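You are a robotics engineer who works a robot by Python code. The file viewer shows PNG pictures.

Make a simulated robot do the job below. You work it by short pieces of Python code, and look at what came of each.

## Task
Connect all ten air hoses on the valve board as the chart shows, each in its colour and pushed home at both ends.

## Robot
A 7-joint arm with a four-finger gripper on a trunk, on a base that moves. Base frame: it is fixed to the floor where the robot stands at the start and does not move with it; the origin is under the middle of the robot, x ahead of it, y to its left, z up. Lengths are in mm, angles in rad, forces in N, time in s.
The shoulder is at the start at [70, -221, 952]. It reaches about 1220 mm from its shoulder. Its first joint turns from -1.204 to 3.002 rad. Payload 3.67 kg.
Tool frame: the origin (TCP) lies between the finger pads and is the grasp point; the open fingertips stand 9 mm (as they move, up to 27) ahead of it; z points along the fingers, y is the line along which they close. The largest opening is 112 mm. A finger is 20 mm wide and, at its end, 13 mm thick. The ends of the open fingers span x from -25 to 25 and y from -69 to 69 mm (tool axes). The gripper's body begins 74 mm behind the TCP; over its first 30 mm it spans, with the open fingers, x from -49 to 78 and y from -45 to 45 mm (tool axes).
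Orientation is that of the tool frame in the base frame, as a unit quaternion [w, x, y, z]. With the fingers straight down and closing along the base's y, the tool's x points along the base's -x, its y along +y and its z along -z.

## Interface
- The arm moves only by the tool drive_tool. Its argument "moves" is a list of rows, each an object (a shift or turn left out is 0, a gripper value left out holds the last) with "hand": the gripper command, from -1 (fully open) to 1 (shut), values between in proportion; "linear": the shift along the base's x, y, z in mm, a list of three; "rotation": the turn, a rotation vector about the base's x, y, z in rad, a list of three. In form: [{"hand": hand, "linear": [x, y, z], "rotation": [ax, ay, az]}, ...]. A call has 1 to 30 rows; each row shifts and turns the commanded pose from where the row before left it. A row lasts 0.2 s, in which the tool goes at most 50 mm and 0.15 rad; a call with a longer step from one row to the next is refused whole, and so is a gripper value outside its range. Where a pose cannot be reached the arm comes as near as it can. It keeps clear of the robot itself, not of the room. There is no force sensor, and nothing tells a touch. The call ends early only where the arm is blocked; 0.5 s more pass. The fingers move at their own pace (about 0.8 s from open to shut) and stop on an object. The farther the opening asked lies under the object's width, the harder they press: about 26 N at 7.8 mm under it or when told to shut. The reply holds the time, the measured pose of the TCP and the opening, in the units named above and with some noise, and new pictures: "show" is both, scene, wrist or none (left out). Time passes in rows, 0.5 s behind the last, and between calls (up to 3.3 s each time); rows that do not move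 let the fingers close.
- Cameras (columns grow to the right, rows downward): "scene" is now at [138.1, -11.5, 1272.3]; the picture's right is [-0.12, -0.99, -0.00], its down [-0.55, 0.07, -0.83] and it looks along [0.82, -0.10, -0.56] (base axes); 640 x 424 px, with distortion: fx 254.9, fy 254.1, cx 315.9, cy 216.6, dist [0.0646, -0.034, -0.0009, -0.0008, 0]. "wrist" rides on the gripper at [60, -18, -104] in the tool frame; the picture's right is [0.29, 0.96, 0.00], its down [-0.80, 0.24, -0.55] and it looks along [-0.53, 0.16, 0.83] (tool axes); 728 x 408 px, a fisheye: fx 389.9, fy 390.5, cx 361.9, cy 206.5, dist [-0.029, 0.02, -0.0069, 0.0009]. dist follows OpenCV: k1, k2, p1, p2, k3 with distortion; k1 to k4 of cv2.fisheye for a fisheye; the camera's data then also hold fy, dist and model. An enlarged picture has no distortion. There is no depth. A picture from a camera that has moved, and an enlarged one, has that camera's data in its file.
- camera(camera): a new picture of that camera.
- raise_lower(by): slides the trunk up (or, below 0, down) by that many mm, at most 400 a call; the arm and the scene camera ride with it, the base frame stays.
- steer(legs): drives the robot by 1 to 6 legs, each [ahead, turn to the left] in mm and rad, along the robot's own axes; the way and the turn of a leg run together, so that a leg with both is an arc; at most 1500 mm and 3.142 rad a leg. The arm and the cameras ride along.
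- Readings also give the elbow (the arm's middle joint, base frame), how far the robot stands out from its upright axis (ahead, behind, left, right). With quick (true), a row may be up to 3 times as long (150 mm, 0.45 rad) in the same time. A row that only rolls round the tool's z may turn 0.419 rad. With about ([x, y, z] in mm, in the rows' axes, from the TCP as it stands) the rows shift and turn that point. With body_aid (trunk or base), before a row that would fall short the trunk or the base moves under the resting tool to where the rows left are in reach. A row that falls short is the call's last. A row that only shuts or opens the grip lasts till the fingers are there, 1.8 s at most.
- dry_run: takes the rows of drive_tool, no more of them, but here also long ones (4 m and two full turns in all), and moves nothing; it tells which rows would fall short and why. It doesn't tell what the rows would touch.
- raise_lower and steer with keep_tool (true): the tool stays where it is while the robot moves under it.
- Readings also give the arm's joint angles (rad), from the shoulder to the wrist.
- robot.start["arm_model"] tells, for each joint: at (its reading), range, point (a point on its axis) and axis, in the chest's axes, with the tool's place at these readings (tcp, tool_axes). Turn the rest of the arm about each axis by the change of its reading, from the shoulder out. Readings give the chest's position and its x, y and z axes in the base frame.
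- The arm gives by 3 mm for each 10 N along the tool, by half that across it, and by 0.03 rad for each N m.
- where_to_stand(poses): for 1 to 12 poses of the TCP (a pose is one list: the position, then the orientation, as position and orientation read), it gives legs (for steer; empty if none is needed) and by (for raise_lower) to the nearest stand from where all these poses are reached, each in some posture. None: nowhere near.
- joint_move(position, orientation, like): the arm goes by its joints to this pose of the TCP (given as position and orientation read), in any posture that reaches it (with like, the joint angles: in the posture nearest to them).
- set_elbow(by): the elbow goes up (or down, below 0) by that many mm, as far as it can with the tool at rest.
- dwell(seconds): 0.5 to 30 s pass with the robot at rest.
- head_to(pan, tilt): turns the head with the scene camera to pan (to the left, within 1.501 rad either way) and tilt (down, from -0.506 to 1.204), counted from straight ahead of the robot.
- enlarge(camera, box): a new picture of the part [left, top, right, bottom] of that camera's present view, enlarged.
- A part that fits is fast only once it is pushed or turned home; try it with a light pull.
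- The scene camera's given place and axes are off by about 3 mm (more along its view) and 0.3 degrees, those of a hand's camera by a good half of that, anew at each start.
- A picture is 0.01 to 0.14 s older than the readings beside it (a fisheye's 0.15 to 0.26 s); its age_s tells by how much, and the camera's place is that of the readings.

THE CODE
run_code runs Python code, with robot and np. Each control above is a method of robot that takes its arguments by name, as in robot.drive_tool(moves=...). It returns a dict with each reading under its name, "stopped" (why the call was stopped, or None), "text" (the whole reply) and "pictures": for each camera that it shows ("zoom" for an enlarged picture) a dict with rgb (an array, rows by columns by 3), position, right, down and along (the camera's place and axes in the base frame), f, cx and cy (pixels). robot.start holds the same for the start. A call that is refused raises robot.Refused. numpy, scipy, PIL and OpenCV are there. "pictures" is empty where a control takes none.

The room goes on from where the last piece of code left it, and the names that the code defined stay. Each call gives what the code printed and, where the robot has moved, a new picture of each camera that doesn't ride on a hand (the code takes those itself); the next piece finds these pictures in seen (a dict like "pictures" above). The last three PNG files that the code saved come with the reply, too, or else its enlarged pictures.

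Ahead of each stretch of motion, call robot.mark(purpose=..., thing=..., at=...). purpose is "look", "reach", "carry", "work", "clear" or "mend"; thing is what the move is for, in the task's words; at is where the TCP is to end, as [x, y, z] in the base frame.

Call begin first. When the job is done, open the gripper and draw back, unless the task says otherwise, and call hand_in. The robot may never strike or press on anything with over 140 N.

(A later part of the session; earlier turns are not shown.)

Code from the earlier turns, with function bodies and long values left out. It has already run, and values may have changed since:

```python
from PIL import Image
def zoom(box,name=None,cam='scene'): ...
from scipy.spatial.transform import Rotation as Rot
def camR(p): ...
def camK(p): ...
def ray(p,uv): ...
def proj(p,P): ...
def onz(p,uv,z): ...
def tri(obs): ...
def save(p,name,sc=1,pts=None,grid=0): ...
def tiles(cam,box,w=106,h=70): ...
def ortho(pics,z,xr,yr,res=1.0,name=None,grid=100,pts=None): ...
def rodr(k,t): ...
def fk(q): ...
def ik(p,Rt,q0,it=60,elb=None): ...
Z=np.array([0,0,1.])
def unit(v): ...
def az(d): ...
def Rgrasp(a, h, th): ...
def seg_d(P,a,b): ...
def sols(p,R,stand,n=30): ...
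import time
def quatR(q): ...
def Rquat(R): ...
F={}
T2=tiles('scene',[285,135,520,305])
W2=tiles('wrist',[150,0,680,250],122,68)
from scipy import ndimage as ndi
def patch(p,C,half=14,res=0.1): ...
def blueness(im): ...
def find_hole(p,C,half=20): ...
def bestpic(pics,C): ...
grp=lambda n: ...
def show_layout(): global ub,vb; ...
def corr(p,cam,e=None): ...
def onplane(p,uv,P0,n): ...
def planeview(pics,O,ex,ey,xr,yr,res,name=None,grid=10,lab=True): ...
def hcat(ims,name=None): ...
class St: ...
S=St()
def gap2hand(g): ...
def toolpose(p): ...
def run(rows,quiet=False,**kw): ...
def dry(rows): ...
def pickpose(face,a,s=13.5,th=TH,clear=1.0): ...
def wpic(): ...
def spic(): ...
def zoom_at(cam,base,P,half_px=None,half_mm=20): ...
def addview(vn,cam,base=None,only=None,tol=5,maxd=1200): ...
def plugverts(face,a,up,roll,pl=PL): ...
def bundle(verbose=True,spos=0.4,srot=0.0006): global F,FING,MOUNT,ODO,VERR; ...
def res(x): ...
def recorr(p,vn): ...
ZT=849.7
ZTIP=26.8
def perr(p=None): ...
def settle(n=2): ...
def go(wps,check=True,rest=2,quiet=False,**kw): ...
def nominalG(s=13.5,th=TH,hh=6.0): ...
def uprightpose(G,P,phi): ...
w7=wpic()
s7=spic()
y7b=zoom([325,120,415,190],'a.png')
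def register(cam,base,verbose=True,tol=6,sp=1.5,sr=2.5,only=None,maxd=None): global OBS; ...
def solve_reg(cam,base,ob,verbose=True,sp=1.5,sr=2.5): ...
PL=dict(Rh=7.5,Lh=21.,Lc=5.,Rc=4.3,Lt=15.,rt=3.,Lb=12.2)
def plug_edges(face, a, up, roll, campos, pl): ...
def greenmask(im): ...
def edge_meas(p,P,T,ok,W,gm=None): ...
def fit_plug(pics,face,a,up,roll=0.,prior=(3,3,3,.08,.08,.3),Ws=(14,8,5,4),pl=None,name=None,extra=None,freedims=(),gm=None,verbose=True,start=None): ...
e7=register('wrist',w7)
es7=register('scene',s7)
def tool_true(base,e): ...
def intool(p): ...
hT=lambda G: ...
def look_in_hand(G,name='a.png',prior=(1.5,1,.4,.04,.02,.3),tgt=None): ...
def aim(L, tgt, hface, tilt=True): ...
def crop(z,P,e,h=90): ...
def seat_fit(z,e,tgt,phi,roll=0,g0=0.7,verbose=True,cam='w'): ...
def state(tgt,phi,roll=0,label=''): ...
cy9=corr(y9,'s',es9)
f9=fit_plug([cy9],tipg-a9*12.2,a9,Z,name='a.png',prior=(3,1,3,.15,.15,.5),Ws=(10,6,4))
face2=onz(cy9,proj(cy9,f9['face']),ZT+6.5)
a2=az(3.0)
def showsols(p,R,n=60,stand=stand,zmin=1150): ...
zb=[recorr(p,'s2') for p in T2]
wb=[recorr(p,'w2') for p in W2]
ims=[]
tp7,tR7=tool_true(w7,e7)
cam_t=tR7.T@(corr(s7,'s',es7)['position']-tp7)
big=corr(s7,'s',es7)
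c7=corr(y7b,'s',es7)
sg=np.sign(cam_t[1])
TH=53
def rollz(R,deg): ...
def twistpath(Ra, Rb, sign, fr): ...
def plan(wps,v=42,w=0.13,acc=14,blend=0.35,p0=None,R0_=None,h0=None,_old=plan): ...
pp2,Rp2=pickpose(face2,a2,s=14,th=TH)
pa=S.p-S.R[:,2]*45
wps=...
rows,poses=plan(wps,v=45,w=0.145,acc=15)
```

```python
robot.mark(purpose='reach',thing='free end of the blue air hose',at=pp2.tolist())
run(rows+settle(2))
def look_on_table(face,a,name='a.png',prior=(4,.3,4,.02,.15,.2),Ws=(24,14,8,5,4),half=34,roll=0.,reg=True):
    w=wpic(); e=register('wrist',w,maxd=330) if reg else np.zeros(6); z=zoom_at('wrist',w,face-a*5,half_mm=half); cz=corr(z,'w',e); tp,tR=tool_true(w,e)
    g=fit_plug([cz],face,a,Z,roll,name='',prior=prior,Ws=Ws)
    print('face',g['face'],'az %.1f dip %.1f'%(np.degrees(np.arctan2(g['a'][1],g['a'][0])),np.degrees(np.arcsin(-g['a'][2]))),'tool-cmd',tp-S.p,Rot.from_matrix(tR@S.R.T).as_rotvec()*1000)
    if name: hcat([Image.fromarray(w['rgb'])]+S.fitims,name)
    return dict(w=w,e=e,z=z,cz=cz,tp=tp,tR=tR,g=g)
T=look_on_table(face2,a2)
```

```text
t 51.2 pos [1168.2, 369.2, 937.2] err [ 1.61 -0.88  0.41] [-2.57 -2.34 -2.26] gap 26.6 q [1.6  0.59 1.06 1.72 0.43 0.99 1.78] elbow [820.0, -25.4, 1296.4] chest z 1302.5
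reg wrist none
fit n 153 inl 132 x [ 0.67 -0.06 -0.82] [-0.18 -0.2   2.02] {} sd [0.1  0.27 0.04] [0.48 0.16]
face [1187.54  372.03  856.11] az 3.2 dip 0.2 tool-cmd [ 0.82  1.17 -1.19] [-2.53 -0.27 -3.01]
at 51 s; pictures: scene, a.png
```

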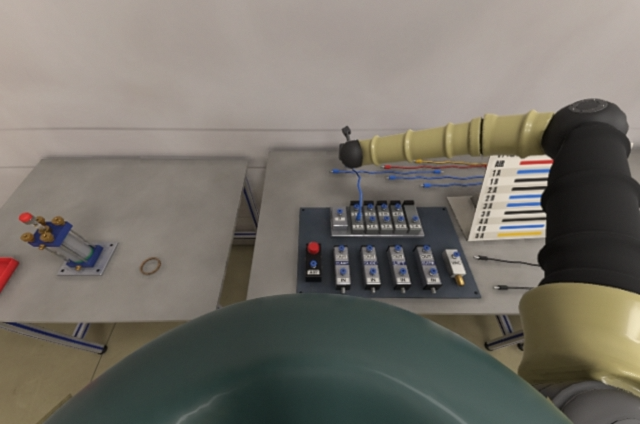

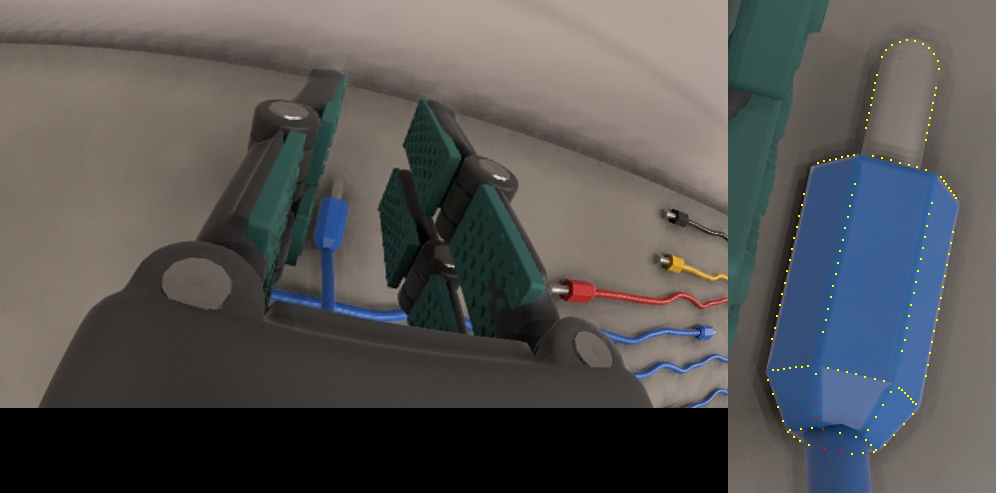

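```python
def descend(T,s=14,th=None,clear=0.8,hand=None,wps=()):
    th=th or TH; g=T['g']; pp,Rp=pickpose(g['face'],g['a'],s=s,th=th,clear=clear)
    e=T['tp']-S.p; eR=T['tR']@S.R.T
    go(list(wps)+[(pp-e,eR.T@Rp,hand)],v=20,acc=7)
def look_between(th=None,s=14,name='a.png',Ws=(24,14,8,5,4),roll=0.,G0=None):
    G0=G0 or nominalG(s,th or TH,5.7); w=wpic(); tp,tR=tool_true(w,np.zeros(6)); z=zoom_at('wrist',w,tp+tR@(G0['face']-G0['a']*3),half_mm=30)
    g=fit_plug([intool(z)],G0['face'],G0['a'],hT(G0),roll,name='',prior=(4,3,4,.03,.1,.2),Ws=Ws)
    d=g['face']-np.array([-25,0,ZTIP]); h=hT(g)
    print('s %.1f  axis over C1 %.1f  y %.1f  th %.1f  yaw %.1f  C2 under face %.1f  C1 z %.1f'%(d@g['a'],d@h,(g['face']-10*g['a'])[1],np.degrees(np.arctan2(g['a'][2],g['a'][0])),np.degrees(g['a'][1]),(np.array([25,0,ZTIP])-g['face'])@g['a'],(tp+tR@[-25,0,ZTIP])[2]))
    if name: hcat([Image.fromarray(z['rgb'])]+S.fitims,name)
    return g
descend(T); g=look_between()
```

```text
t 52.9 pos [1166.7, 371.0, 888.2] err [0.3  1.28 0.42] [-5.13 -0.83  0.14] gap 26.6 q [1.54 0.57 1.05 1.67 0.36 0.97 1.82] elbow [822.6, -17.7, 1265.9] chest z 1302.5
fit n 77 inl 52 x [ 1.48 -3.54  0.03] [0.88 3.08 6.67] {} sd [0.3  0.74 0.11] [0.88 0.23]
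s 15.5  axis over C1 2.1  y 0.0  th 52.1  yaw 3.1  C2 under face 15.2  C1 z 852.4
at 53 s; pictures: scene, a.png
```

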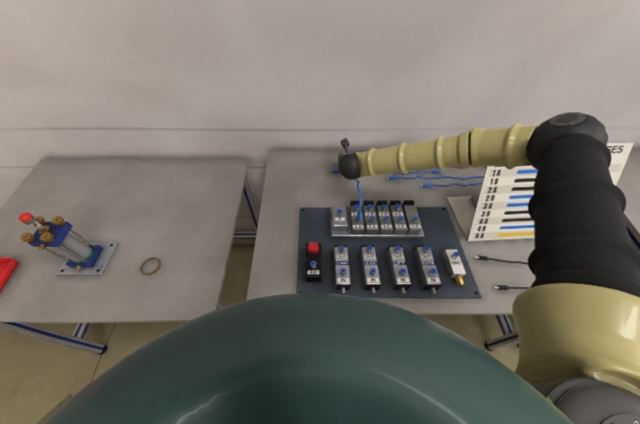

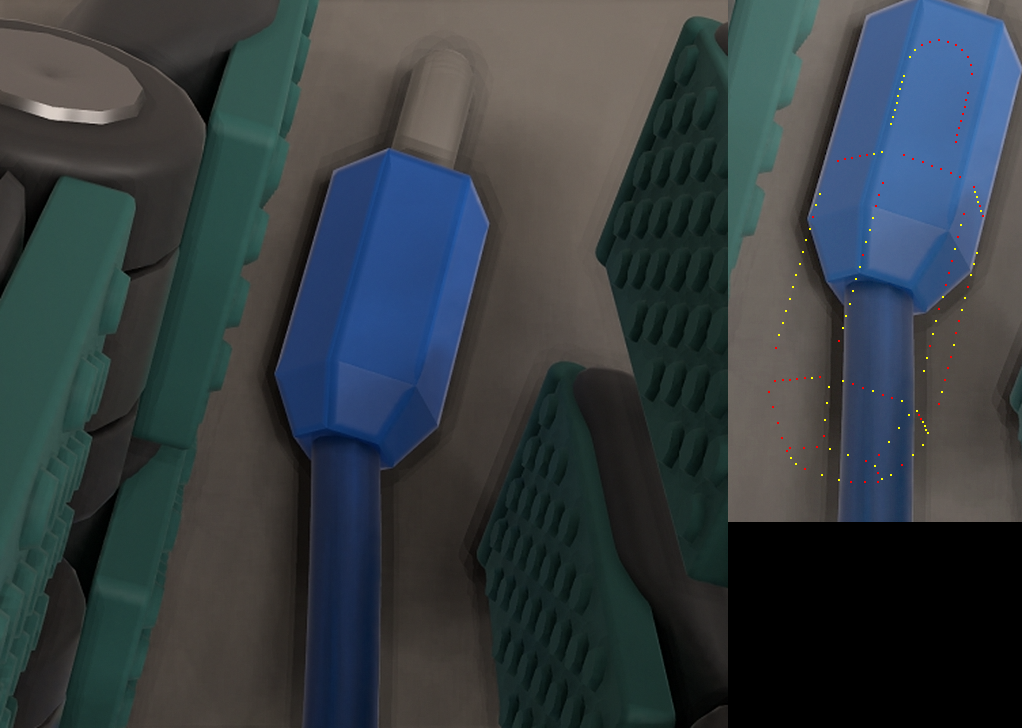

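```python
def coarse(p,face,a,up,roll=0.,ra=30,rl=10,ry=20,sa=1.0,sy=4,blur=4):
    a=unit(a); e1=unit(up-a*(up@a)); e2=np.cross(a,e1)
    f=np.log(ndi.gaussian_filter(p['rgb'].astype(np.float32),(blur,blur,0))+25); gy,gx=np.gradient(f,axis=(0,1)); gmask=ndi.binary_dilation(greenmask(p['rgb']),iterations=int(2*blur))
    gx[gmask]=0; gy[gmask]=0; H,W=gmask.shape; best=(-1,)
    sh=np.array([(i,j) for i in np.arange(-ra,ra+.01,sa) for j in np.arange(-rl,rl+.01,sa*0.75)])
    for yw in np.radians(np.arange(-ry,ry+.01,sy)):
        aa=a*np.cos(yw)+e2*np.sin(yw); f0=face-a*10+aa*10; P,T_,I,ok=plug_edges(f0,aa,e1,roll,p['position'],PL); P,T_,I=P[ok],T_[ok],I[ok]
        u=proj(p,P); t=proj(p,P+T_*.3)-u; t/=np.linalg.norm(t,axis=1)[:,None]; wt=np.where(I==0,0.6,1.0)
        U=proj(p,(P[None]+sh[:,0,None,None]*a+sh[:,1,None,None]*e2).reshape(-1,3)).reshape(len(sh),-1,2)
        xi=np.clip(U[...,0].round().astype(int),0,W-1); yi=np.clip(U[...,1].round().astype(int),0,H-1); ins=(xi>0)&(xi<W-1)&(yi>0)&(yi<H-1)
        gn=np.linalg.norm(-gx[yi,xi]*t[None,:,1,None]+gy[yi,xi]*t[None,:,0,None],axis=2); gt=np.linalg.norm(gx[yi,xi]*t[None,:,0,None]+gy[yi,xi]*t[None,:,1,None],axis=2)
        sc=(np.sqrt(np.maximum(gn-gt,0))*ins*wt).sum(1)/wt.sum(); k=sc.argmax()
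        if sc[k]>best[0]: best=(sc[k],f0+sh[k,0]*a+sh[k,1]*e2,aa)
    return best[1],best[2]
def look_between(th=None,s=14,name='a.png',Ws=(12,8,5,4),roll=0.,G0=None,ra=24,half=36):
    G0=G0 or nominalG(s,th or TH,5.7); w=wpic(); tp,tR=tool_true(w,np.zeros(6)); z=zoom_at('wrist',w,tp+tR@(G0['face']-G0['a']*0),half_mm=half); zt=intool(z)
    f,a=coarse(zt,G0['face'],G0['a'],hT(G0),roll,ra=ra,rl=7)
    g=fit_plug([zt],f,a,hT(G0),roll,name='',prior=(4,3,4,.03,.1,.2),Ws=Ws)
    d=g['face']-np.array([-25,0,ZTIP]); h=unit(hT(g)); a_=unit(g['a']*[1,0,1]); g['s']=d@a_; g['hh']=d@h; g['y']=(g['face']-10*g['a'])[1]; g['tp']=tp; g['tR']=tR
    print('s %.1f  axis over C1 %.1f  y %.1f  th %.1f  yaw %.1f  C2 under face %.1f  C1 z %.1f'%(g['s'],g['hh'],g['y'],np.degrees(np.arctan2(g['a'][2],g['a'][0])),np.degrees(g['a'][1]),(np.array([25,0,ZTIP])-g['face'])@g['a'],(tp+tR@[-25,0,ZTIP])[2]))
    if name: hcat([Image.fromarray(z['rgb'])]+S.fitims,name)
    return g
t0=time.time(); g=look_between(); print(time.time()-t0)
```

```text
fit n 150 inl 128 x [ 1.11 -1.46 -0.27] [-0.05 -0.77  1.97] {} sd [0.34 0.57 0.07] [0.54 0.17]
s 30.1  axis over C1 4.3  y 0.3  th 53.0  yaw 3.2  C2 under face -0.1  C1 z 852.4
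3.23775053024292
at 53 s; pictures: a.png
```

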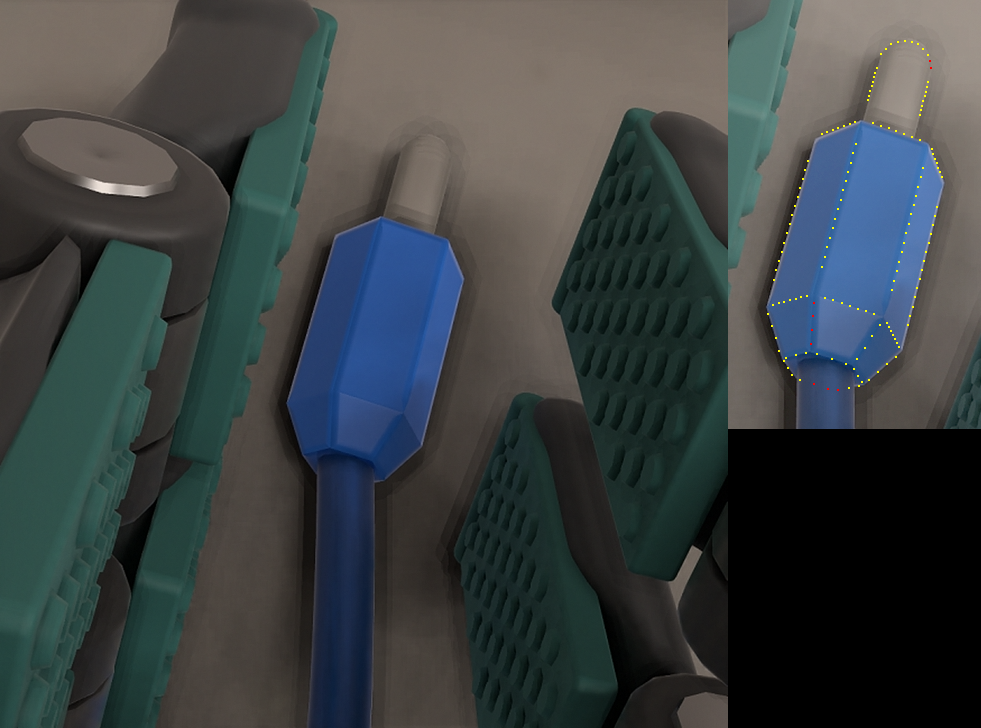

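```python
def adjust(g,s=14,hh=5.8,dyaw=True):
    a_=g['tR']@unit(g['a']*[1,0,1]); h=g['tR']@unit(hT(g)); y=g['tR'][:,1]
    d=a_*(g['s']-s)+h*(g['hh']-hh)+y*g['y']
    go([(S.p+d,None)],v=9,acc=5)
adjust(g); g=look_between(ra=12)
```

```text
t 53.9 pos [1180.2, 371.3, 886.5] err [-2.29  0.94  0.29] [-5.13 -0.83  0.14] gap 26.6 q [1.53 0.56 1.05 1.63 0.38 0.94 1.81] elbow [822.6, -9.0, 1267.0] chest z 1302.5
fit n 151 inl 138 x [-0.02  0.54 -0.33] [-0.1  -0.78  1.12] {} sd [0.21 0.48 0.09] [0.55 0.19]
s 12.9  axis over C1 6.2  y 1.7  th 53.1  yaw -4.8  C2 under face 17.1  C1 z 849.0
at 54 s; pictures: scene, a.png
```

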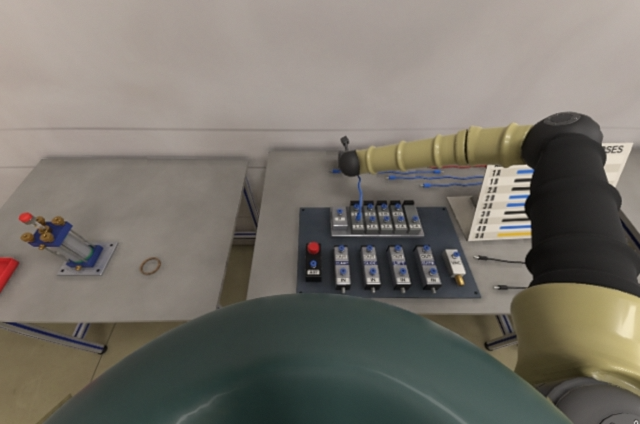

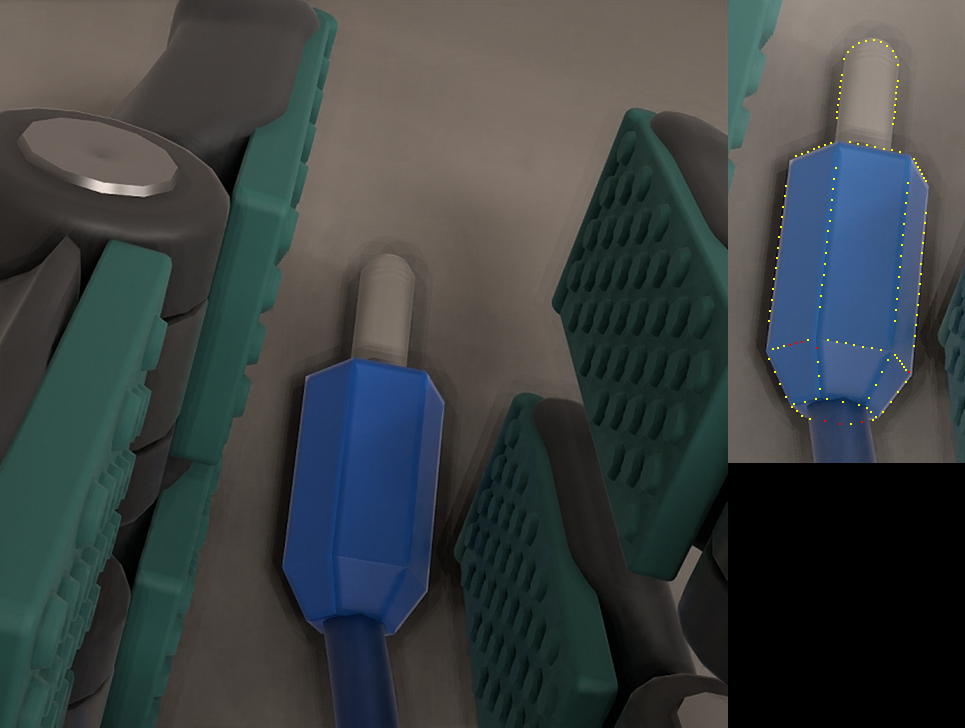

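```python
def grip(g,name='a.png'):
    run([{'hand':1.0},{'hand':1.0}])
    w=wpic(); tp,tR=tool_true(w,np.zeros(6)); G0=dict(face=g['face']*[1,0,1],a=unit(g['a']*[1,0,1])); z=zoom_at('wrist',w,tp+tR@(G0['face']+G0['a']*2),half_mm=30); zt=intool(z)
    gap=S.last['finger_gap']; ro=g['roll'] if gap>14 else np.radians(30)
    f,a=coarse(zt,G0['face'],G0['a'],hT(G0),ro,ra=4,rl=1.5,ry=4,sa=.5,sy=2,blur=2.5)
    gg=fit_plug([zt],f,a,hT(G0),ro,name='',prior=(2,.7,.5,.03,.03,.3),Ws=(10,6,4,4))
    d=gg['face']-np.array([-25,0,ZTIP]); print('s %.1f hh %.1f y %.1f th %.1f C2 under %.1f'%(d@gg['a'],d@hT(gg),gg['face'][1],np.degrees(np.arctan2(gg['a'][2],gg['a'][0])),(np.array([25,0,ZTIP])-gg['face'])@gg['a']))
    if name: hcat([Image.fromarray(z['rgb'])]+S.fitims,name)
    return gg
def plugpose(G,P,phi,dip=90):
    # face at P; the plug points dip degrees down along azimuth phi; upright, the hand leans towards phi
    p,R=uprightpose(G,[0,0,0],phi); Rr=rodr(az(phi+90),-np.radians(90-dip))@R
    return np.array(P,float)-Rr@G['face'],Rr
def dry_long(wps,**kw):
    rows,poses=plan(wps,**kw); k=int(np.ceil(len(poses)/30)); ps=poses[k-1::k]
    if len(poses)%k: ps.append(poses[-1])
    pp,RR=S.p,S.R; rs=[]
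    for p,R in ps: rs.append({'linear':(p-pp).tolist(),'rotation':Rot.from_matrix(R@RR.T).as_rotvec().tolist()}); pp,RR=p,R
    return len(rows),k,robot.dry_run(moves=rs[:30])['text']
G=grip(g)
wA=[plugpose(G,[1180,378,900],5,20),plugpose(G,[1050,440,975],45),plugpose(G,[930,490,985],130),plugpose(G,[860,480,985],190)]
wB=[plugpose(G,[795,385,980],240),plugpose(G,F['SLIDE OUT']+[0,5,55],272),plugpose(G,F['SLIDE OUT']+[0,0,24],276.5)]
print(dry_long(wA+wB,v=40,w=0.145))
```

```text
t 54.9 pos [1180.4, 370.9, 886.3] err [-2.09  0.54  0.09] [-5.13 -0.83  0.14] gap 15.1 q [1.53 0.56 1.05 1.63 0.38 0.94 1.81] elbow [822.6, -9.0, 1267.0] chest z 1302.5
fit n 96 inl 84 x [-0.19  0.04  0.21] [-0.29 -0.58 -0.67] {} sd [0.21 0.47 0.09] [0.57 0.21]
s 13.2 hh 6.3 y -0.3 th 53.4 C2 under 16.6
(42, 2, 'every row is in reach')
at 55 s; pictures: scene, a.png
```

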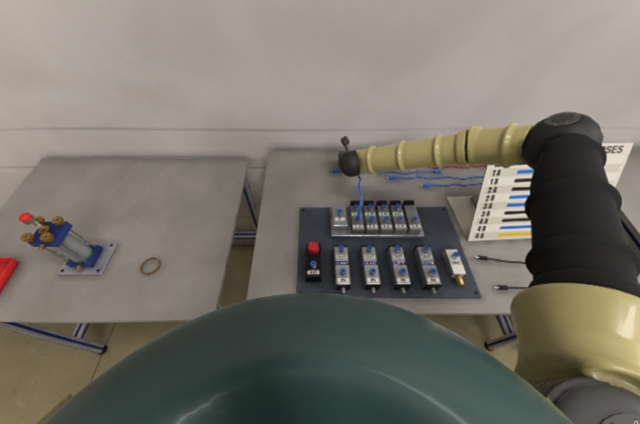

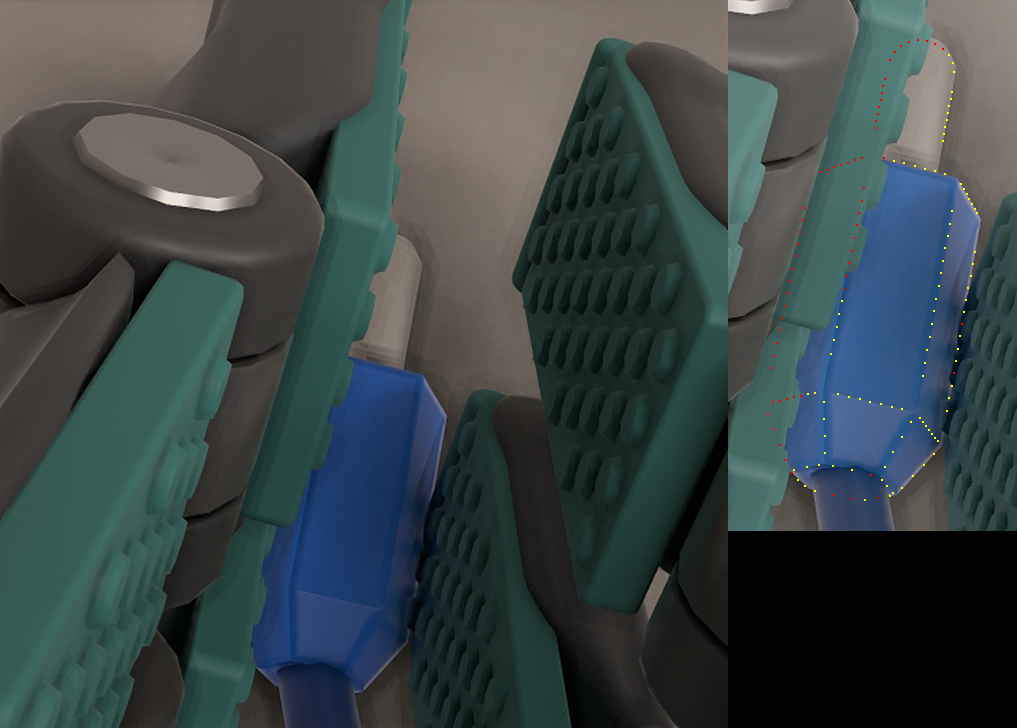

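```python
robot.mark(purpose='carry',thing='blue air hose to SLIDE OUT',at=wB[-1][0].tolist())
go(wA,v=40,w=0.145,rest=0)
zoom([270,120,430,290],'a.png'); save(wpic(),'b.png')
```

```text
t 62.5 pos [829.7, 475.2, 1004.4] err [-0.99  0.3  -0.4 ] [-3.88  6.81  2.8 ] gap 15.1 q [ 2.03  0.3   0.83  2.34  0.81  1.13 -0.92] elbow [816.8, 110.4, 1504.8] chest z 1301.3
at 62 s; pictures: scene, a.png, b.png
```

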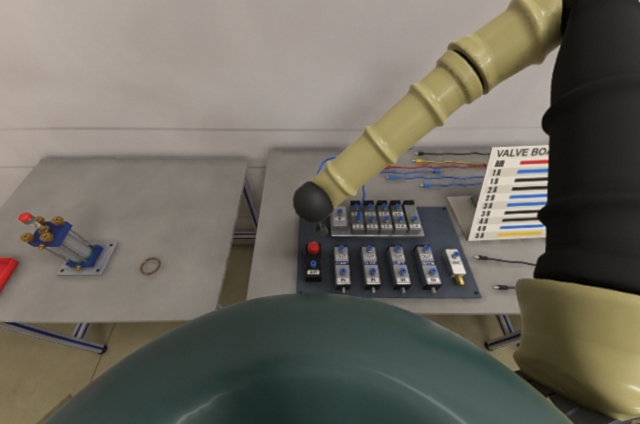

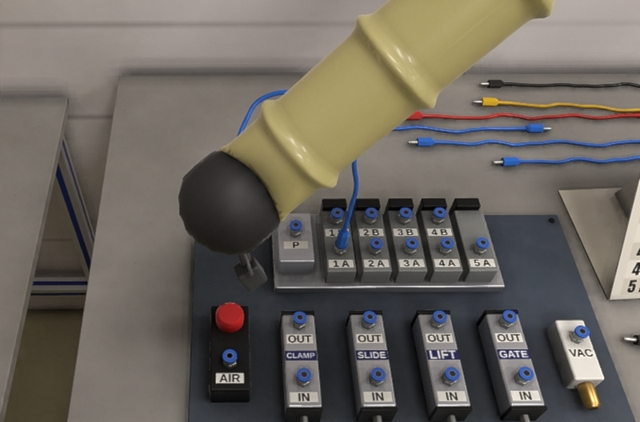

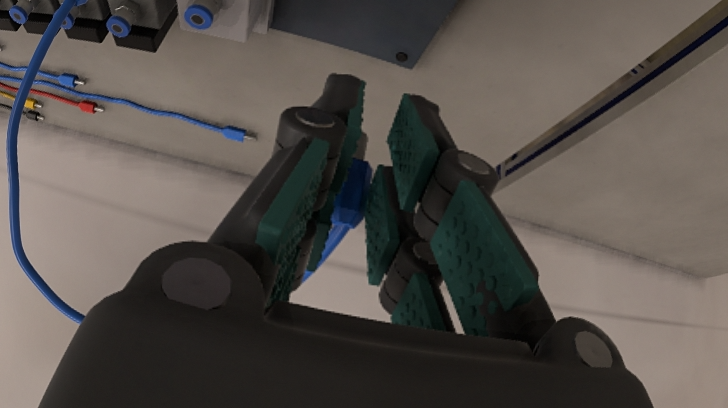

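```python
go(wB,v=36,w=0.145,acc=10)
L=look_in_hand(G,tgt='SLIDE OUT'); zoom([300,130,460,290],'b.png'); save(L['w'],'c.png')
```

```text
t 66.0 pos [762.7, 260.6, 954.4] err [ 1.02  0.3  -1.38] [-0.19  0.96  1.94] gap 15.1 q [ 2.3   0.74  0.14  2.31 -0.07 -0.2  -1.91] elbow [690.5, -121.6, 1531.0] chest z 1302.7
reg wrist 5 ['SLIDE IN', 'LIFT IN', '1B', '2A', '2B'] e [-2.3  -2.5   1.18 -0.28  0.97  1.95] rms 0.21
fit n 93 inl 71 x [ 0.19 -0.19  0.06] [ 0.65  0.29 -0.05] {} sd [0.22 0.52 0.1 ] [0.59 0.24]
tool-cmd [ 0.78 -1.22 -0.1 ] [0.26 0.61 0.15] | tip [758.96 288.58 923.5 ] tilt [-0.25 -0.66] th 52.8
tip - hole [ 0.59 -1.29 11.52] face above collar 23.72
at 66 s; pictures: scene, a.png, b.png, c.png
```

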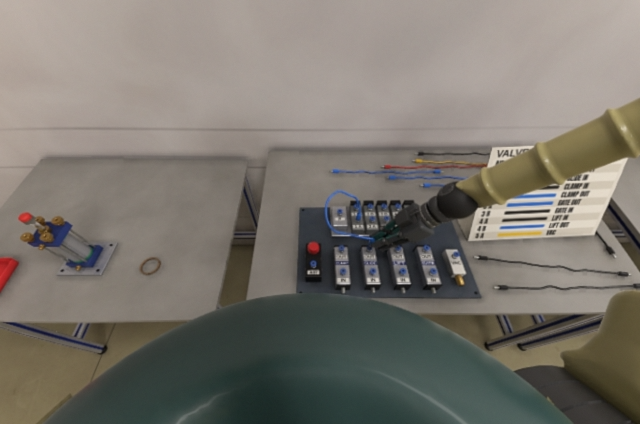

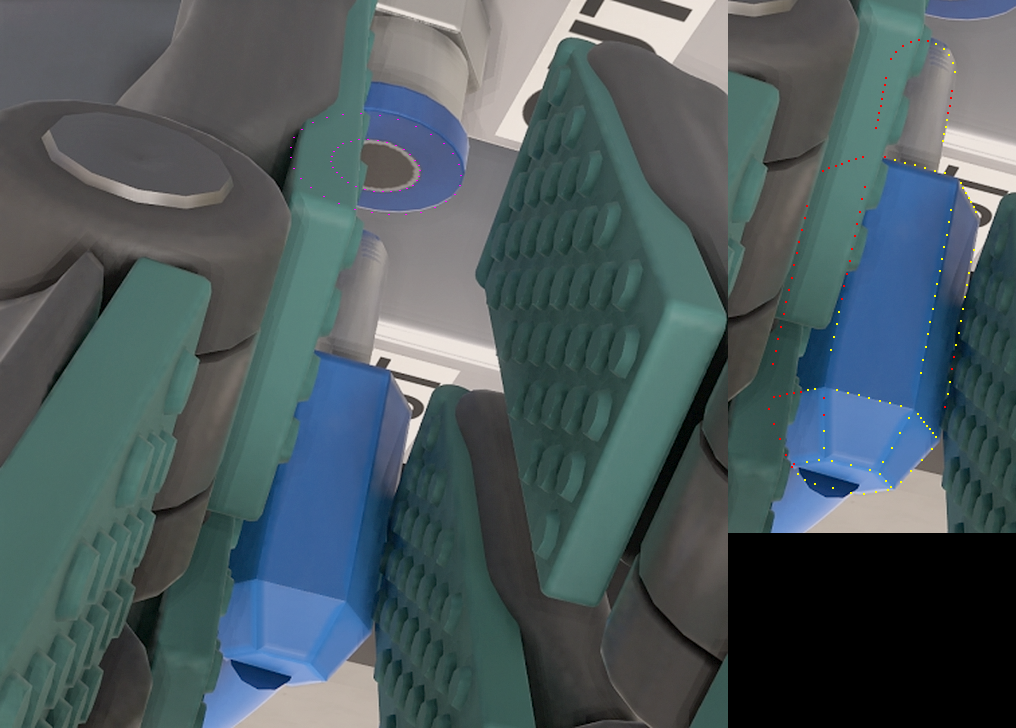

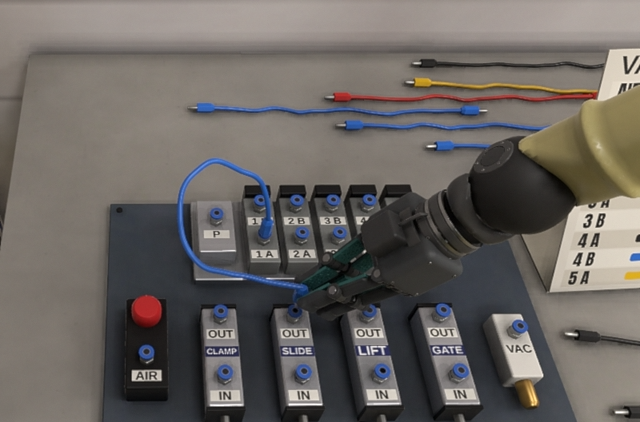

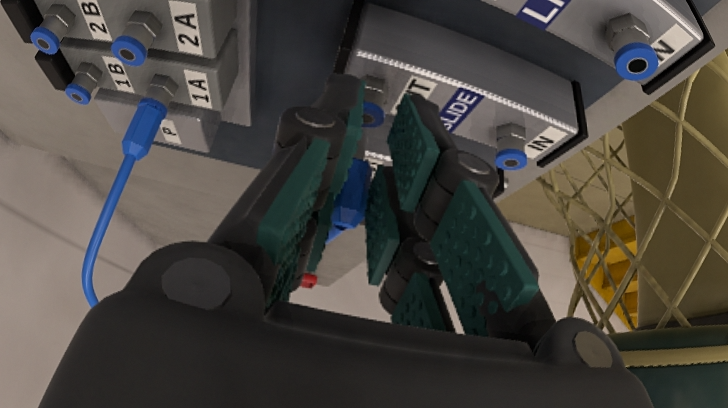

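```python
def enter(L,tgt,depth=8.5):
    p1,R1=aim(L,tgt,16.5,tilt=False); p2,_=aim(L,tgt,depth,tilt=False)
    d1=p1-S.p; n=max(2,int(np.ceil(np.linalg.norm(d1)/6)))
    lat=d1*[1,1,0]; rows=[{'linear':((lat if i==0 else 0*lat)+[0,0,d1[2]/n]).tolist()} for i in range(n)]
    rows+=[{'linear':((p2-p1)/3).tolist()} for i in range(3)]+[{}]
    return run(rows)
G=dict(L['g']); robot.mark(purpose='work',thing='push blue air hose into SLIDE OUT',at=aim(L,'SLIDE OUT',0)[0].tolist())
enter(L,'SLIDE OUT')
L=look_in_hand(G,tgt='SLIDE OUT')
```

```text
t 67.4 pos [761.2, 260.7, 943.0] err [ 0.11 -0.89  2.44] [ 1.72 -1.63 -3.37] gap 15.1 q [ 2.26  0.75  0.16  2.3  -0.08 -0.17 -1.92] elbow [697.2, -124.4, 1521.3] chest z 1302.8
reg wrist 4 ['SLIDE IN', 'LIFT IN', '2A', '2B'] e [ 0.36 -0.36  0.11 -0.01  0.51  2.47] rms 0.36
fit n 98 inl 73 x [ 0.08 -0.32  0.03] [-0.18  0.16 -0.37] {} sd [0.22 0.5  0.1 ] [0.61 0.2 ]
tool-cmd [ 0.77 -1.55  1.01] [ 3.32 -1.62 -2.19] | tip [758.37 290.01 909.39] tilt [-0.3  -0.32] th 52.9
tip - hole [ 0.    0.14 -2.59] face above collar 9.61
at 67 s; pictures: scene, a.png
```

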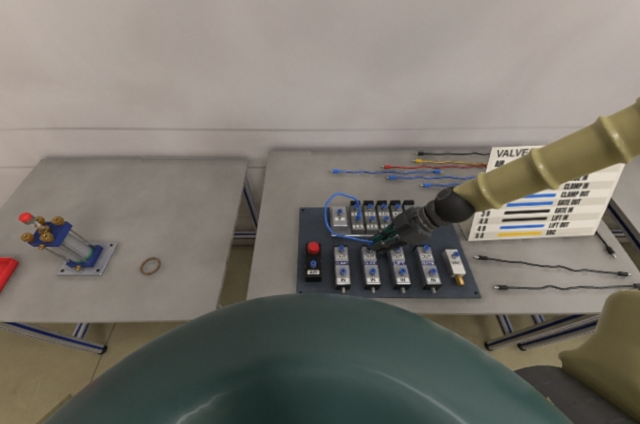

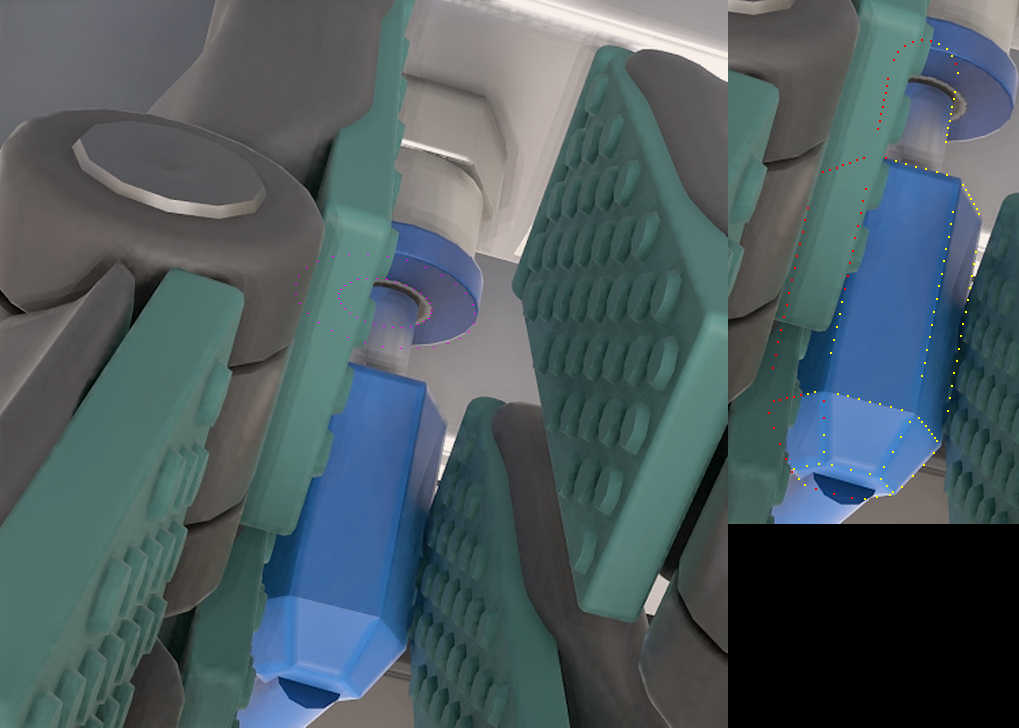

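```python
def state(tgt,phi,roll=0,label=''):
    w=wpic(); e=register('wrist',w,verbose=False); tp,tR=tool_true(w,e); z=zoom_at('wrist',w,F[tgt]+[0,0,8],half_mm=30)
    gg=seat_fit(z,e,tgt,phi,roll,verbose=False); S.gap=gg['face'][2]-F[tgt][2]; S.dz=(tp-S.p)[2]
    print(label,'gap %.2f'%S.gap,'inl',gg['inl'],'tool-cmd',tp-S.p,'rot',Rot.from_matrix(tR@S.R.T).as_rotvec()*1000,'face in tool',tR.T@(gg['face']-tp))
    return planeview([corr(z,'w',e)],F[tgt]+az(phi)*6.5,az(phi-90),-Z,(-7,9),(-8,6),0.05,grid=2).point(lambda v:int(255*(v/255)**0.6))
def push(L,tgt,phi,over=9.0):
    hf=(L['tp']+L['tR']@L['g']['face'])[2]-F[tgt][2]; d=hf+0.4+over-(L['tp']-S.p)[2]
    run([{'linear':[0,0,-d*k]} for k in(.25,.3,.25,.2)]+[{},{}]); return state(tgt,phi,L['g']['roll'],'push')
def pull(tgt,phi,roll=0,amount=2.4):
    d=S.dz+amount+0.5
    run([{'linear':[0,0,d*k]} for k in(.45,.35,.2)]+[{},{},{}]); return state(tgt,phi,roll,'pull')
i1=push(L,'SLIDE OUT',276.5); i2=pull('SLIDE OUT',276.5); hcat([i1,i2],'a.png');
```

```text
t 68.7 pos [761.3, 261.2, 928.7] err [ 0.21 -0.39  6.14] [21.06 -2.77 -1.25] gap 15.1 q [ 2.23  0.78  0.18  2.29 -0.1  -0.17 -1.93] elbow [699.7, -133.9, 1503.6] chest z 1301.9
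push gap -0.03 inl 79 tool-cmd [ 0.55 -1.29  7.24] rot [20.12 -2.86 -1.8 ] face in tool [-12.47  -0.14  32.21]
t 70.0 pos [761.6, 261.6, 930.3] err [ 0.51  0.01 -2.39] [-9.04 -1.34 -1.58] gap 15.1 q [ 2.24  0.74  0.16  2.3  -0.09 -0.15 -1.92] elbow [707.7, -119.3, 1517.7] chest z 1302.0
pull gap 0.86 inl 76 tool-cmd [ 0.58 -0.68 -1.4 ] rot [-10.12  -1.5   -2.2 ] face in tool [-12.5   -0.14  31.9 ]
at 70 s; pictures: scene, a.png
```

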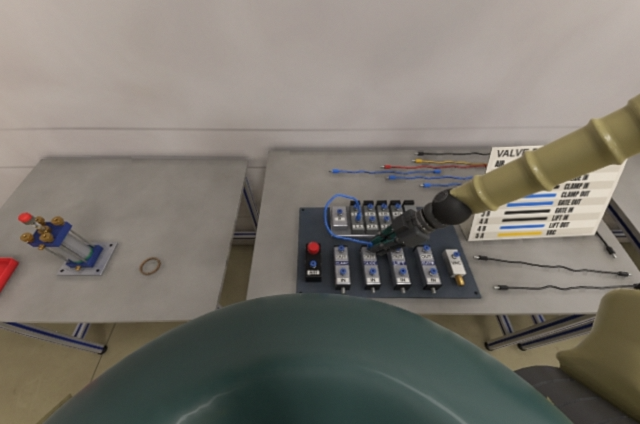

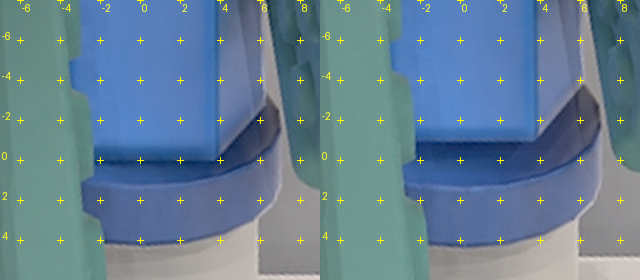

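```python
d=1.3+11.5+1.4
run([{'linear':[0,0,-d*k]} for k in(.3,.3,.25,.15)]+[{},{}]); i1=state('SLIDE OUT',276.5,label='push')
i2=pull('SLIDE OUT',276.5,amount=2.6); hcat([i1,i2],'a.png');
```

```text
t 71.3 pos [762.6, 260.5, 928.7] err [ 1.51 -1.09 10.21] [21.2  -5.45 -2.14] gap 15.1 q [ 2.22  0.78  0.18  2.29 -0.1  -0.17 -1.93] elbow [699.5, -134.9, 1498.8] chest z 1302.6
push gap -0.04 inl 81 tool-cmd [ 0.61 -1.09 10.27] rot [23.24 -3.95 -0.32] face in tool [-12.83  -0.05  31.32]
t 72.6 pos [762.0, 261.0, 929.7] err [ 0.91 -0.59 -2.17] [-10.13   2.19   1.19] gap 15.1 q [ 2.24  0.74  0.17  2.29 -0.1  -0.16 -1.91] elbow [707.3, -121.0, 1514.9] chest z 1300.8
pull gap 0.86 inl 79 tool-cmd [ 0.84 -0.35 -1.41] rot [-10.66   0.66   0.92] face in tool [-12.71  -0.09  31.02]
at 73 s; pictures: scene, a.png
```

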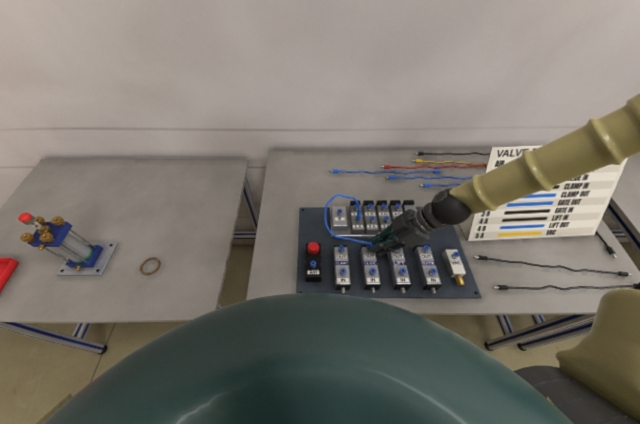

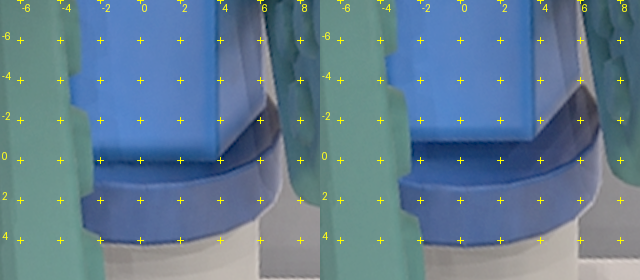

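```python
robot.dwell(seconds=1.0); i1=state('SLIDE OUT',276.5,label='hold')
run([{'linear':[0,0,1.5]},{},{},{}]); i2=state('SLIDE OUT',276.5,label='more'); hcat([i1,i2],'a.png');
```

```text
hold gap 1.03 inl 76 tool-cmd [ 0.86 -0.36 -1.25] rot [-9.79  0.93  1.25] face in tool [-12.73  -0.09  31.05]
t 74.5 pos [760.4, 262.6, 930.5] err [-0.69  1.01 -2.87] [-10.45  -0.08  -1.11] gap 15.1 q [ 2.24  0.74  0.17  2.3  -0.1  -0.16 -1.91] elbow [704.1, -118.3, 1517.0] chest z 1300.8
more gap 1.74 inl 78 tool-cmd [ 0.71 -0.31 -2.04] rot [-10.28  -1.23  -0.93] face in tool [-12.69  -0.12  31.  ]
at 75 s; pictures: scene, a.png
```

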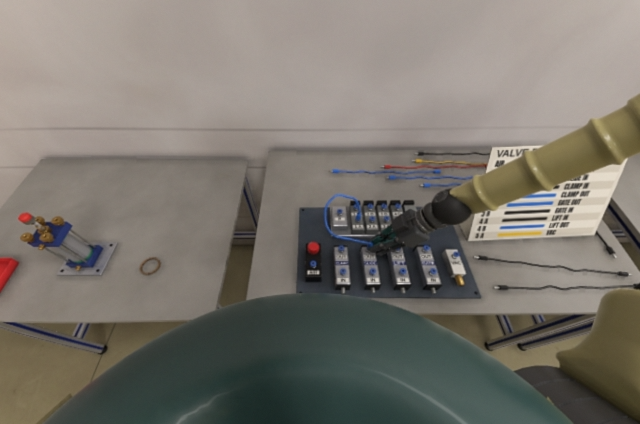

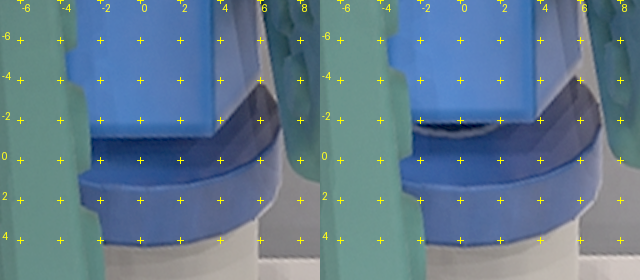

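```python
def cmd_for(tgt,face_t,Rideal,bp,bR,force,gap=0.0):
    # commanded pose under which the plug presses along its axis with this force (down > 0)
    face=F[tgt]+[0,0,gap]; p=face-Rideal@face_t; f=-Z*force; zt=Rideal[:,2]
    dp=0.15*f+0.15*zt*(zt@f); dr=0.03*np.cross(face-p,f)/1000
    return p+dp-bp, Rot.from_rotvec(dr).as_matrix()@bR.T@Rideal
def steps(p,R,fr=(.3,.3,.25,.15),rest=2):
    d=p-S.p; rv=Rot.from_matrix(R@S.R.T).as_rotvec()
    return [{'linear':(d*k).tolist(),'rotation':(rv*k).tolist()} for k in fr]+[{} for _ in range(rest)]
face_t=np.array([-12.7,-0.1,31.05]); Rid=L['tR'].copy(); bp=np.array([0.78,-1.3,0.6]); bR=Rot.from_rotvec(np.array([1.0,0,-0.5])/1000).as_matrix()
print(S.p, cmd_for('SLIDE OUT',face_t,Rid,bp,bR,0)[0],cmd_for('SLIDE OUT',face_t,Rid,bp,bR,28)[0])
robot.mark(purpose='mend',thing='push blue air hose home in SLIDE OUT',at=cmd_for('SLIDE OUT',face_t,Rid,bp,bR,0)[0].tolist())
run(steps(*cmd_for('SLIDE OUT',face_t,Rid,bp,bR,28))); i1=state('SLIDE OUT',276.5,label='push'); i1.save('a.png')
```

```text
[761.09 261.59 933.37] [760.83 262.58 928.64] [760.58 264.58 921.75]
t 75.8 pos [761.3, 261.2, 928.9] err [ 0.72 -3.38  7.15] [14.57 -7.19 -0.26] gap 15.1 q [ 2.23  0.75  0.17  2.3  -0.1  -0.15 -1.91] elbow [704.8, -119.8, 1510.6] chest z 1302.9
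push gap 0.38 inl 82 tool-cmd [ 0.92 -3.17  7.96] rot [15.41 -7.08 -0.43] face in tool [-12.59  -0.15  30.7 ]
at 76 s; pictures: scene, a.png
```

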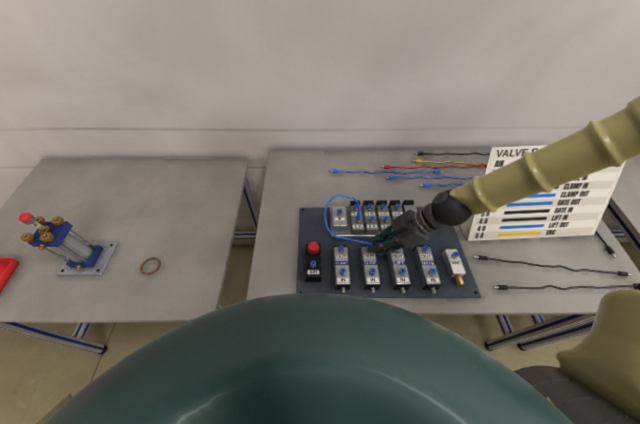

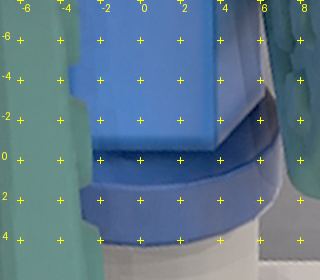

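```python
s=spic(); es=register('scene',s); y=zoom_at('scene',s,F['SLIDE OUT']+[0,-10,10],half_px=16); save(y,'a.png',2)
w=wpic(); z=zoom([270,40,470,250],'b.png','wrist')
```

```text
reg scene 15  e [ 1.    1.29 -0.81 -0.47  1.5  -0.3 ] rms 0.69
at 76 s; pictures: a.png, b.png
```

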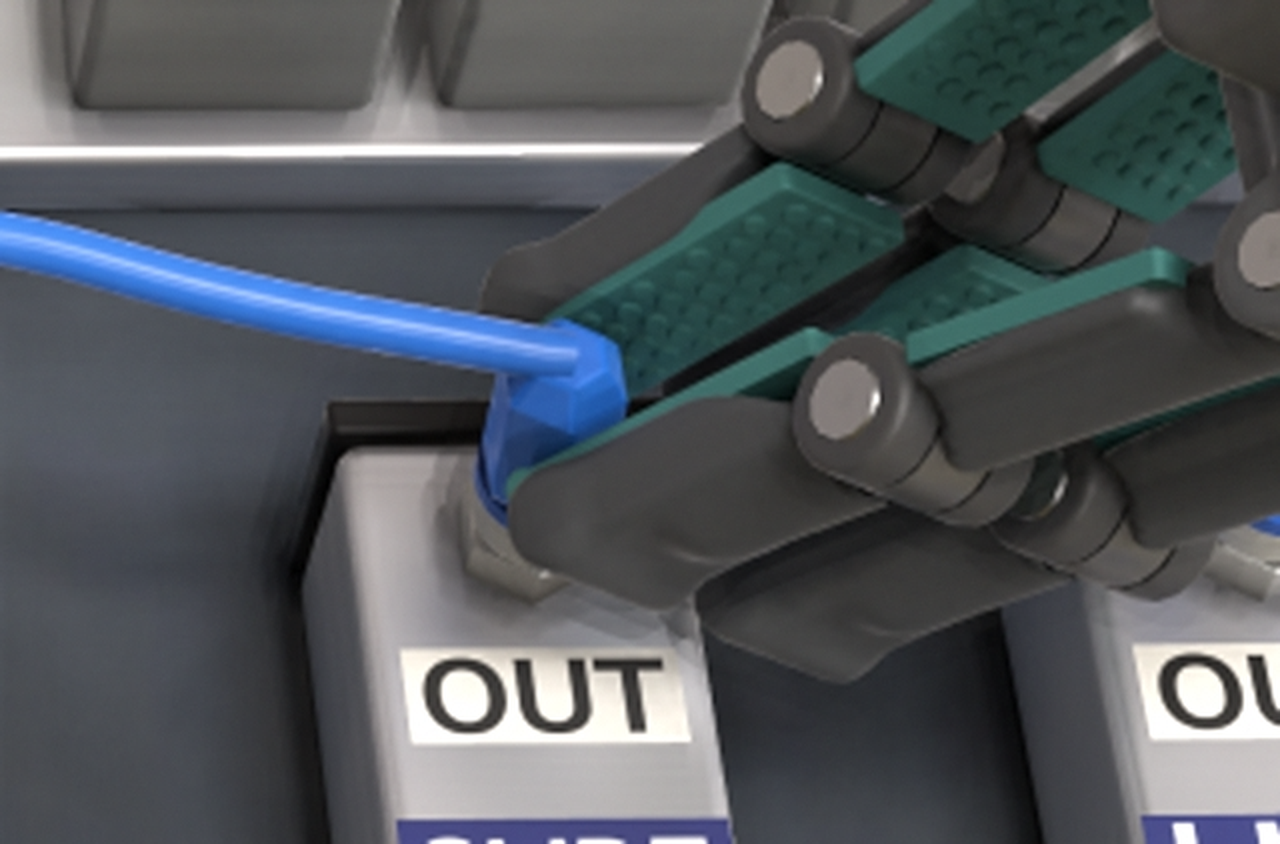

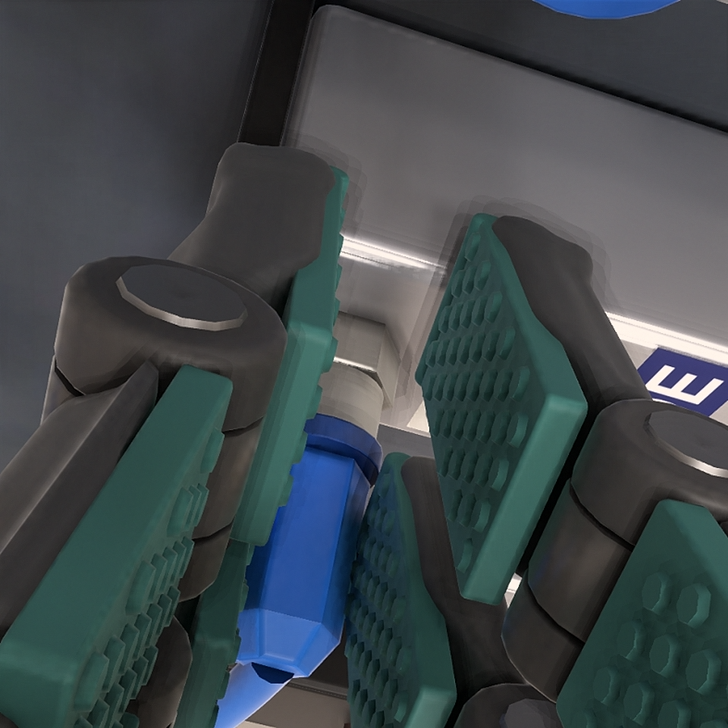

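```python
face_t=np.array([-12.6,-0.1,30.6])
run(steps(*cmd_for('SLIDE OUT',face_t,Rid,bp,bR,0),fr=(.4,.4,.2))); i1=state('SLIDE OUT',276.5,label='zero')
run(steps(*cmd_for('SLIDE OUT',face_t,Rid,bp,bR,-12),fr=(.5,.5),rest=4)); i2=state('SLIDE OUT',276.5,label='pull 12'); hcat([i1,i2],'a.png');
```

```text
t 76.9 pos [761.4, 261.1, 928.7] err [ 0.62 -1.83  0.36] [-4.82 -4.72 -1.65] gap 15.1 q [ 2.23  0.75  0.17  2.3  -0.1  -0.15 -1.91] elbow [705.6, -123.2, 1510.5] chest z 1300.8
zero gap 0.32 inl 81 tool-cmd [ 0.84 -1.65  1.19] rot [-3.29 -3.94 -1.71] face in tool [-12.64  -0.12  30.8 ]
t 78.2 pos [761.5, 261.0, 928.7] err [ 0.61 -1.07 -2.59] [-11.03  -4.3   -1.31] gap 15.1 q [ 2.23  0.75  0.17  2.29 -0.11 -0.16 -1.91] elbow [704.2, -126.3, 1504.6] chest z 1300.8
pull 12 gap 0.30 inl 81 tool-cmd [ 0.9  -0.88 -1.8 ] rot [-10.73  -1.2    0.31] face in tool [-12.66  -0.12  30.91]
at 78 s; pictures: scene, a.png
```

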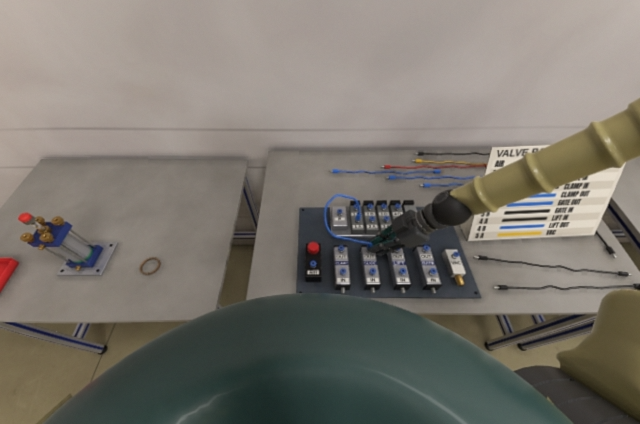

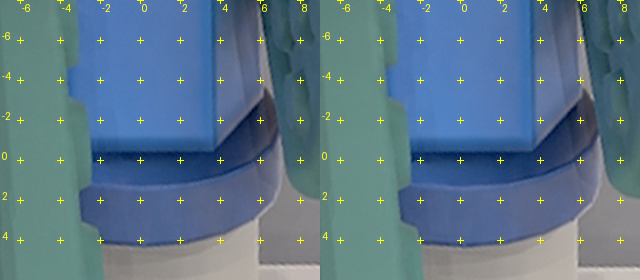

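```python
run(steps(*cmd_for('SLIDE OUT',face_t,Rid,bp,bR,-22),fr=(.5,.5),rest=5)); i2=state('SLIDE OUT',276.5,label='pull 22'); i2.save('a.png')
```

```text
t 79.7 pos [762.4, 261.4, 931.2] err [ 1.42  0.04 -2.56] [-11.91  -5.25  -4.47] gap 15.1 q [ 2.23  0.77  0.17  2.3  -0.11 -0.16 -1.91] elbow [699.9, -129.9, 1502.6] chest z 1300.9
pull 22 gap 1.55 inl 84 tool-cmd [ 0.6  -0.34 -3.22] rot [-11.26  -4.57  -4.14] face in tool [-12.64  -0.1   30.91]
at 80 s; pictures: scene, a.png
```

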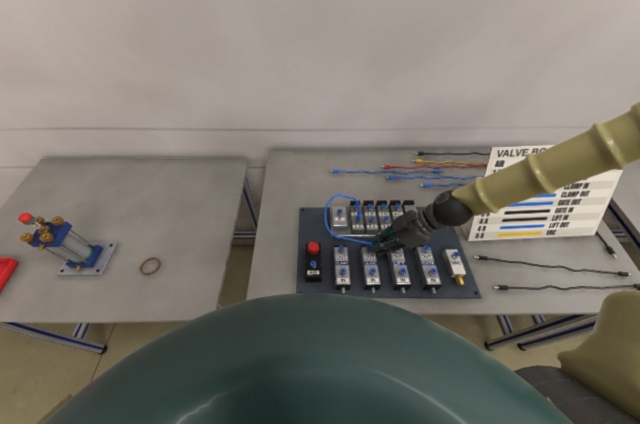

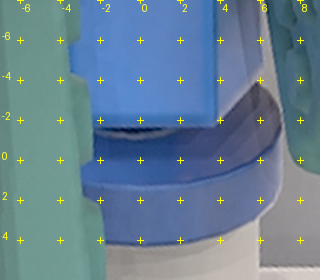

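```python
run([{'linear':[0,0,1.8]},{},{},{},{},{}]); i2=state('SLIDE OUT',276.5,label='pull more'); i2.save('a.png')
```

```text
t 81.0 pos [761.8, 261.7, 932.1] err [ 0.82  0.34 -3.46] [-11.91  -5.25  -4.47] gap 15.1 q [ 2.24  0.76  0.17  2.3  -0.11 -0.16 -1.91] elbow [699.5, -129.5, 1508.2] chest z 1300.9
pull more gap 1.40 inl 45 tool-cmd [ 0.54 -0.27 -3.12] rot [-11.01  -5.19  -4.63] face in tool [-12.24  -0.37  33.18]
at 81 s; pictures: scene, a.png
```

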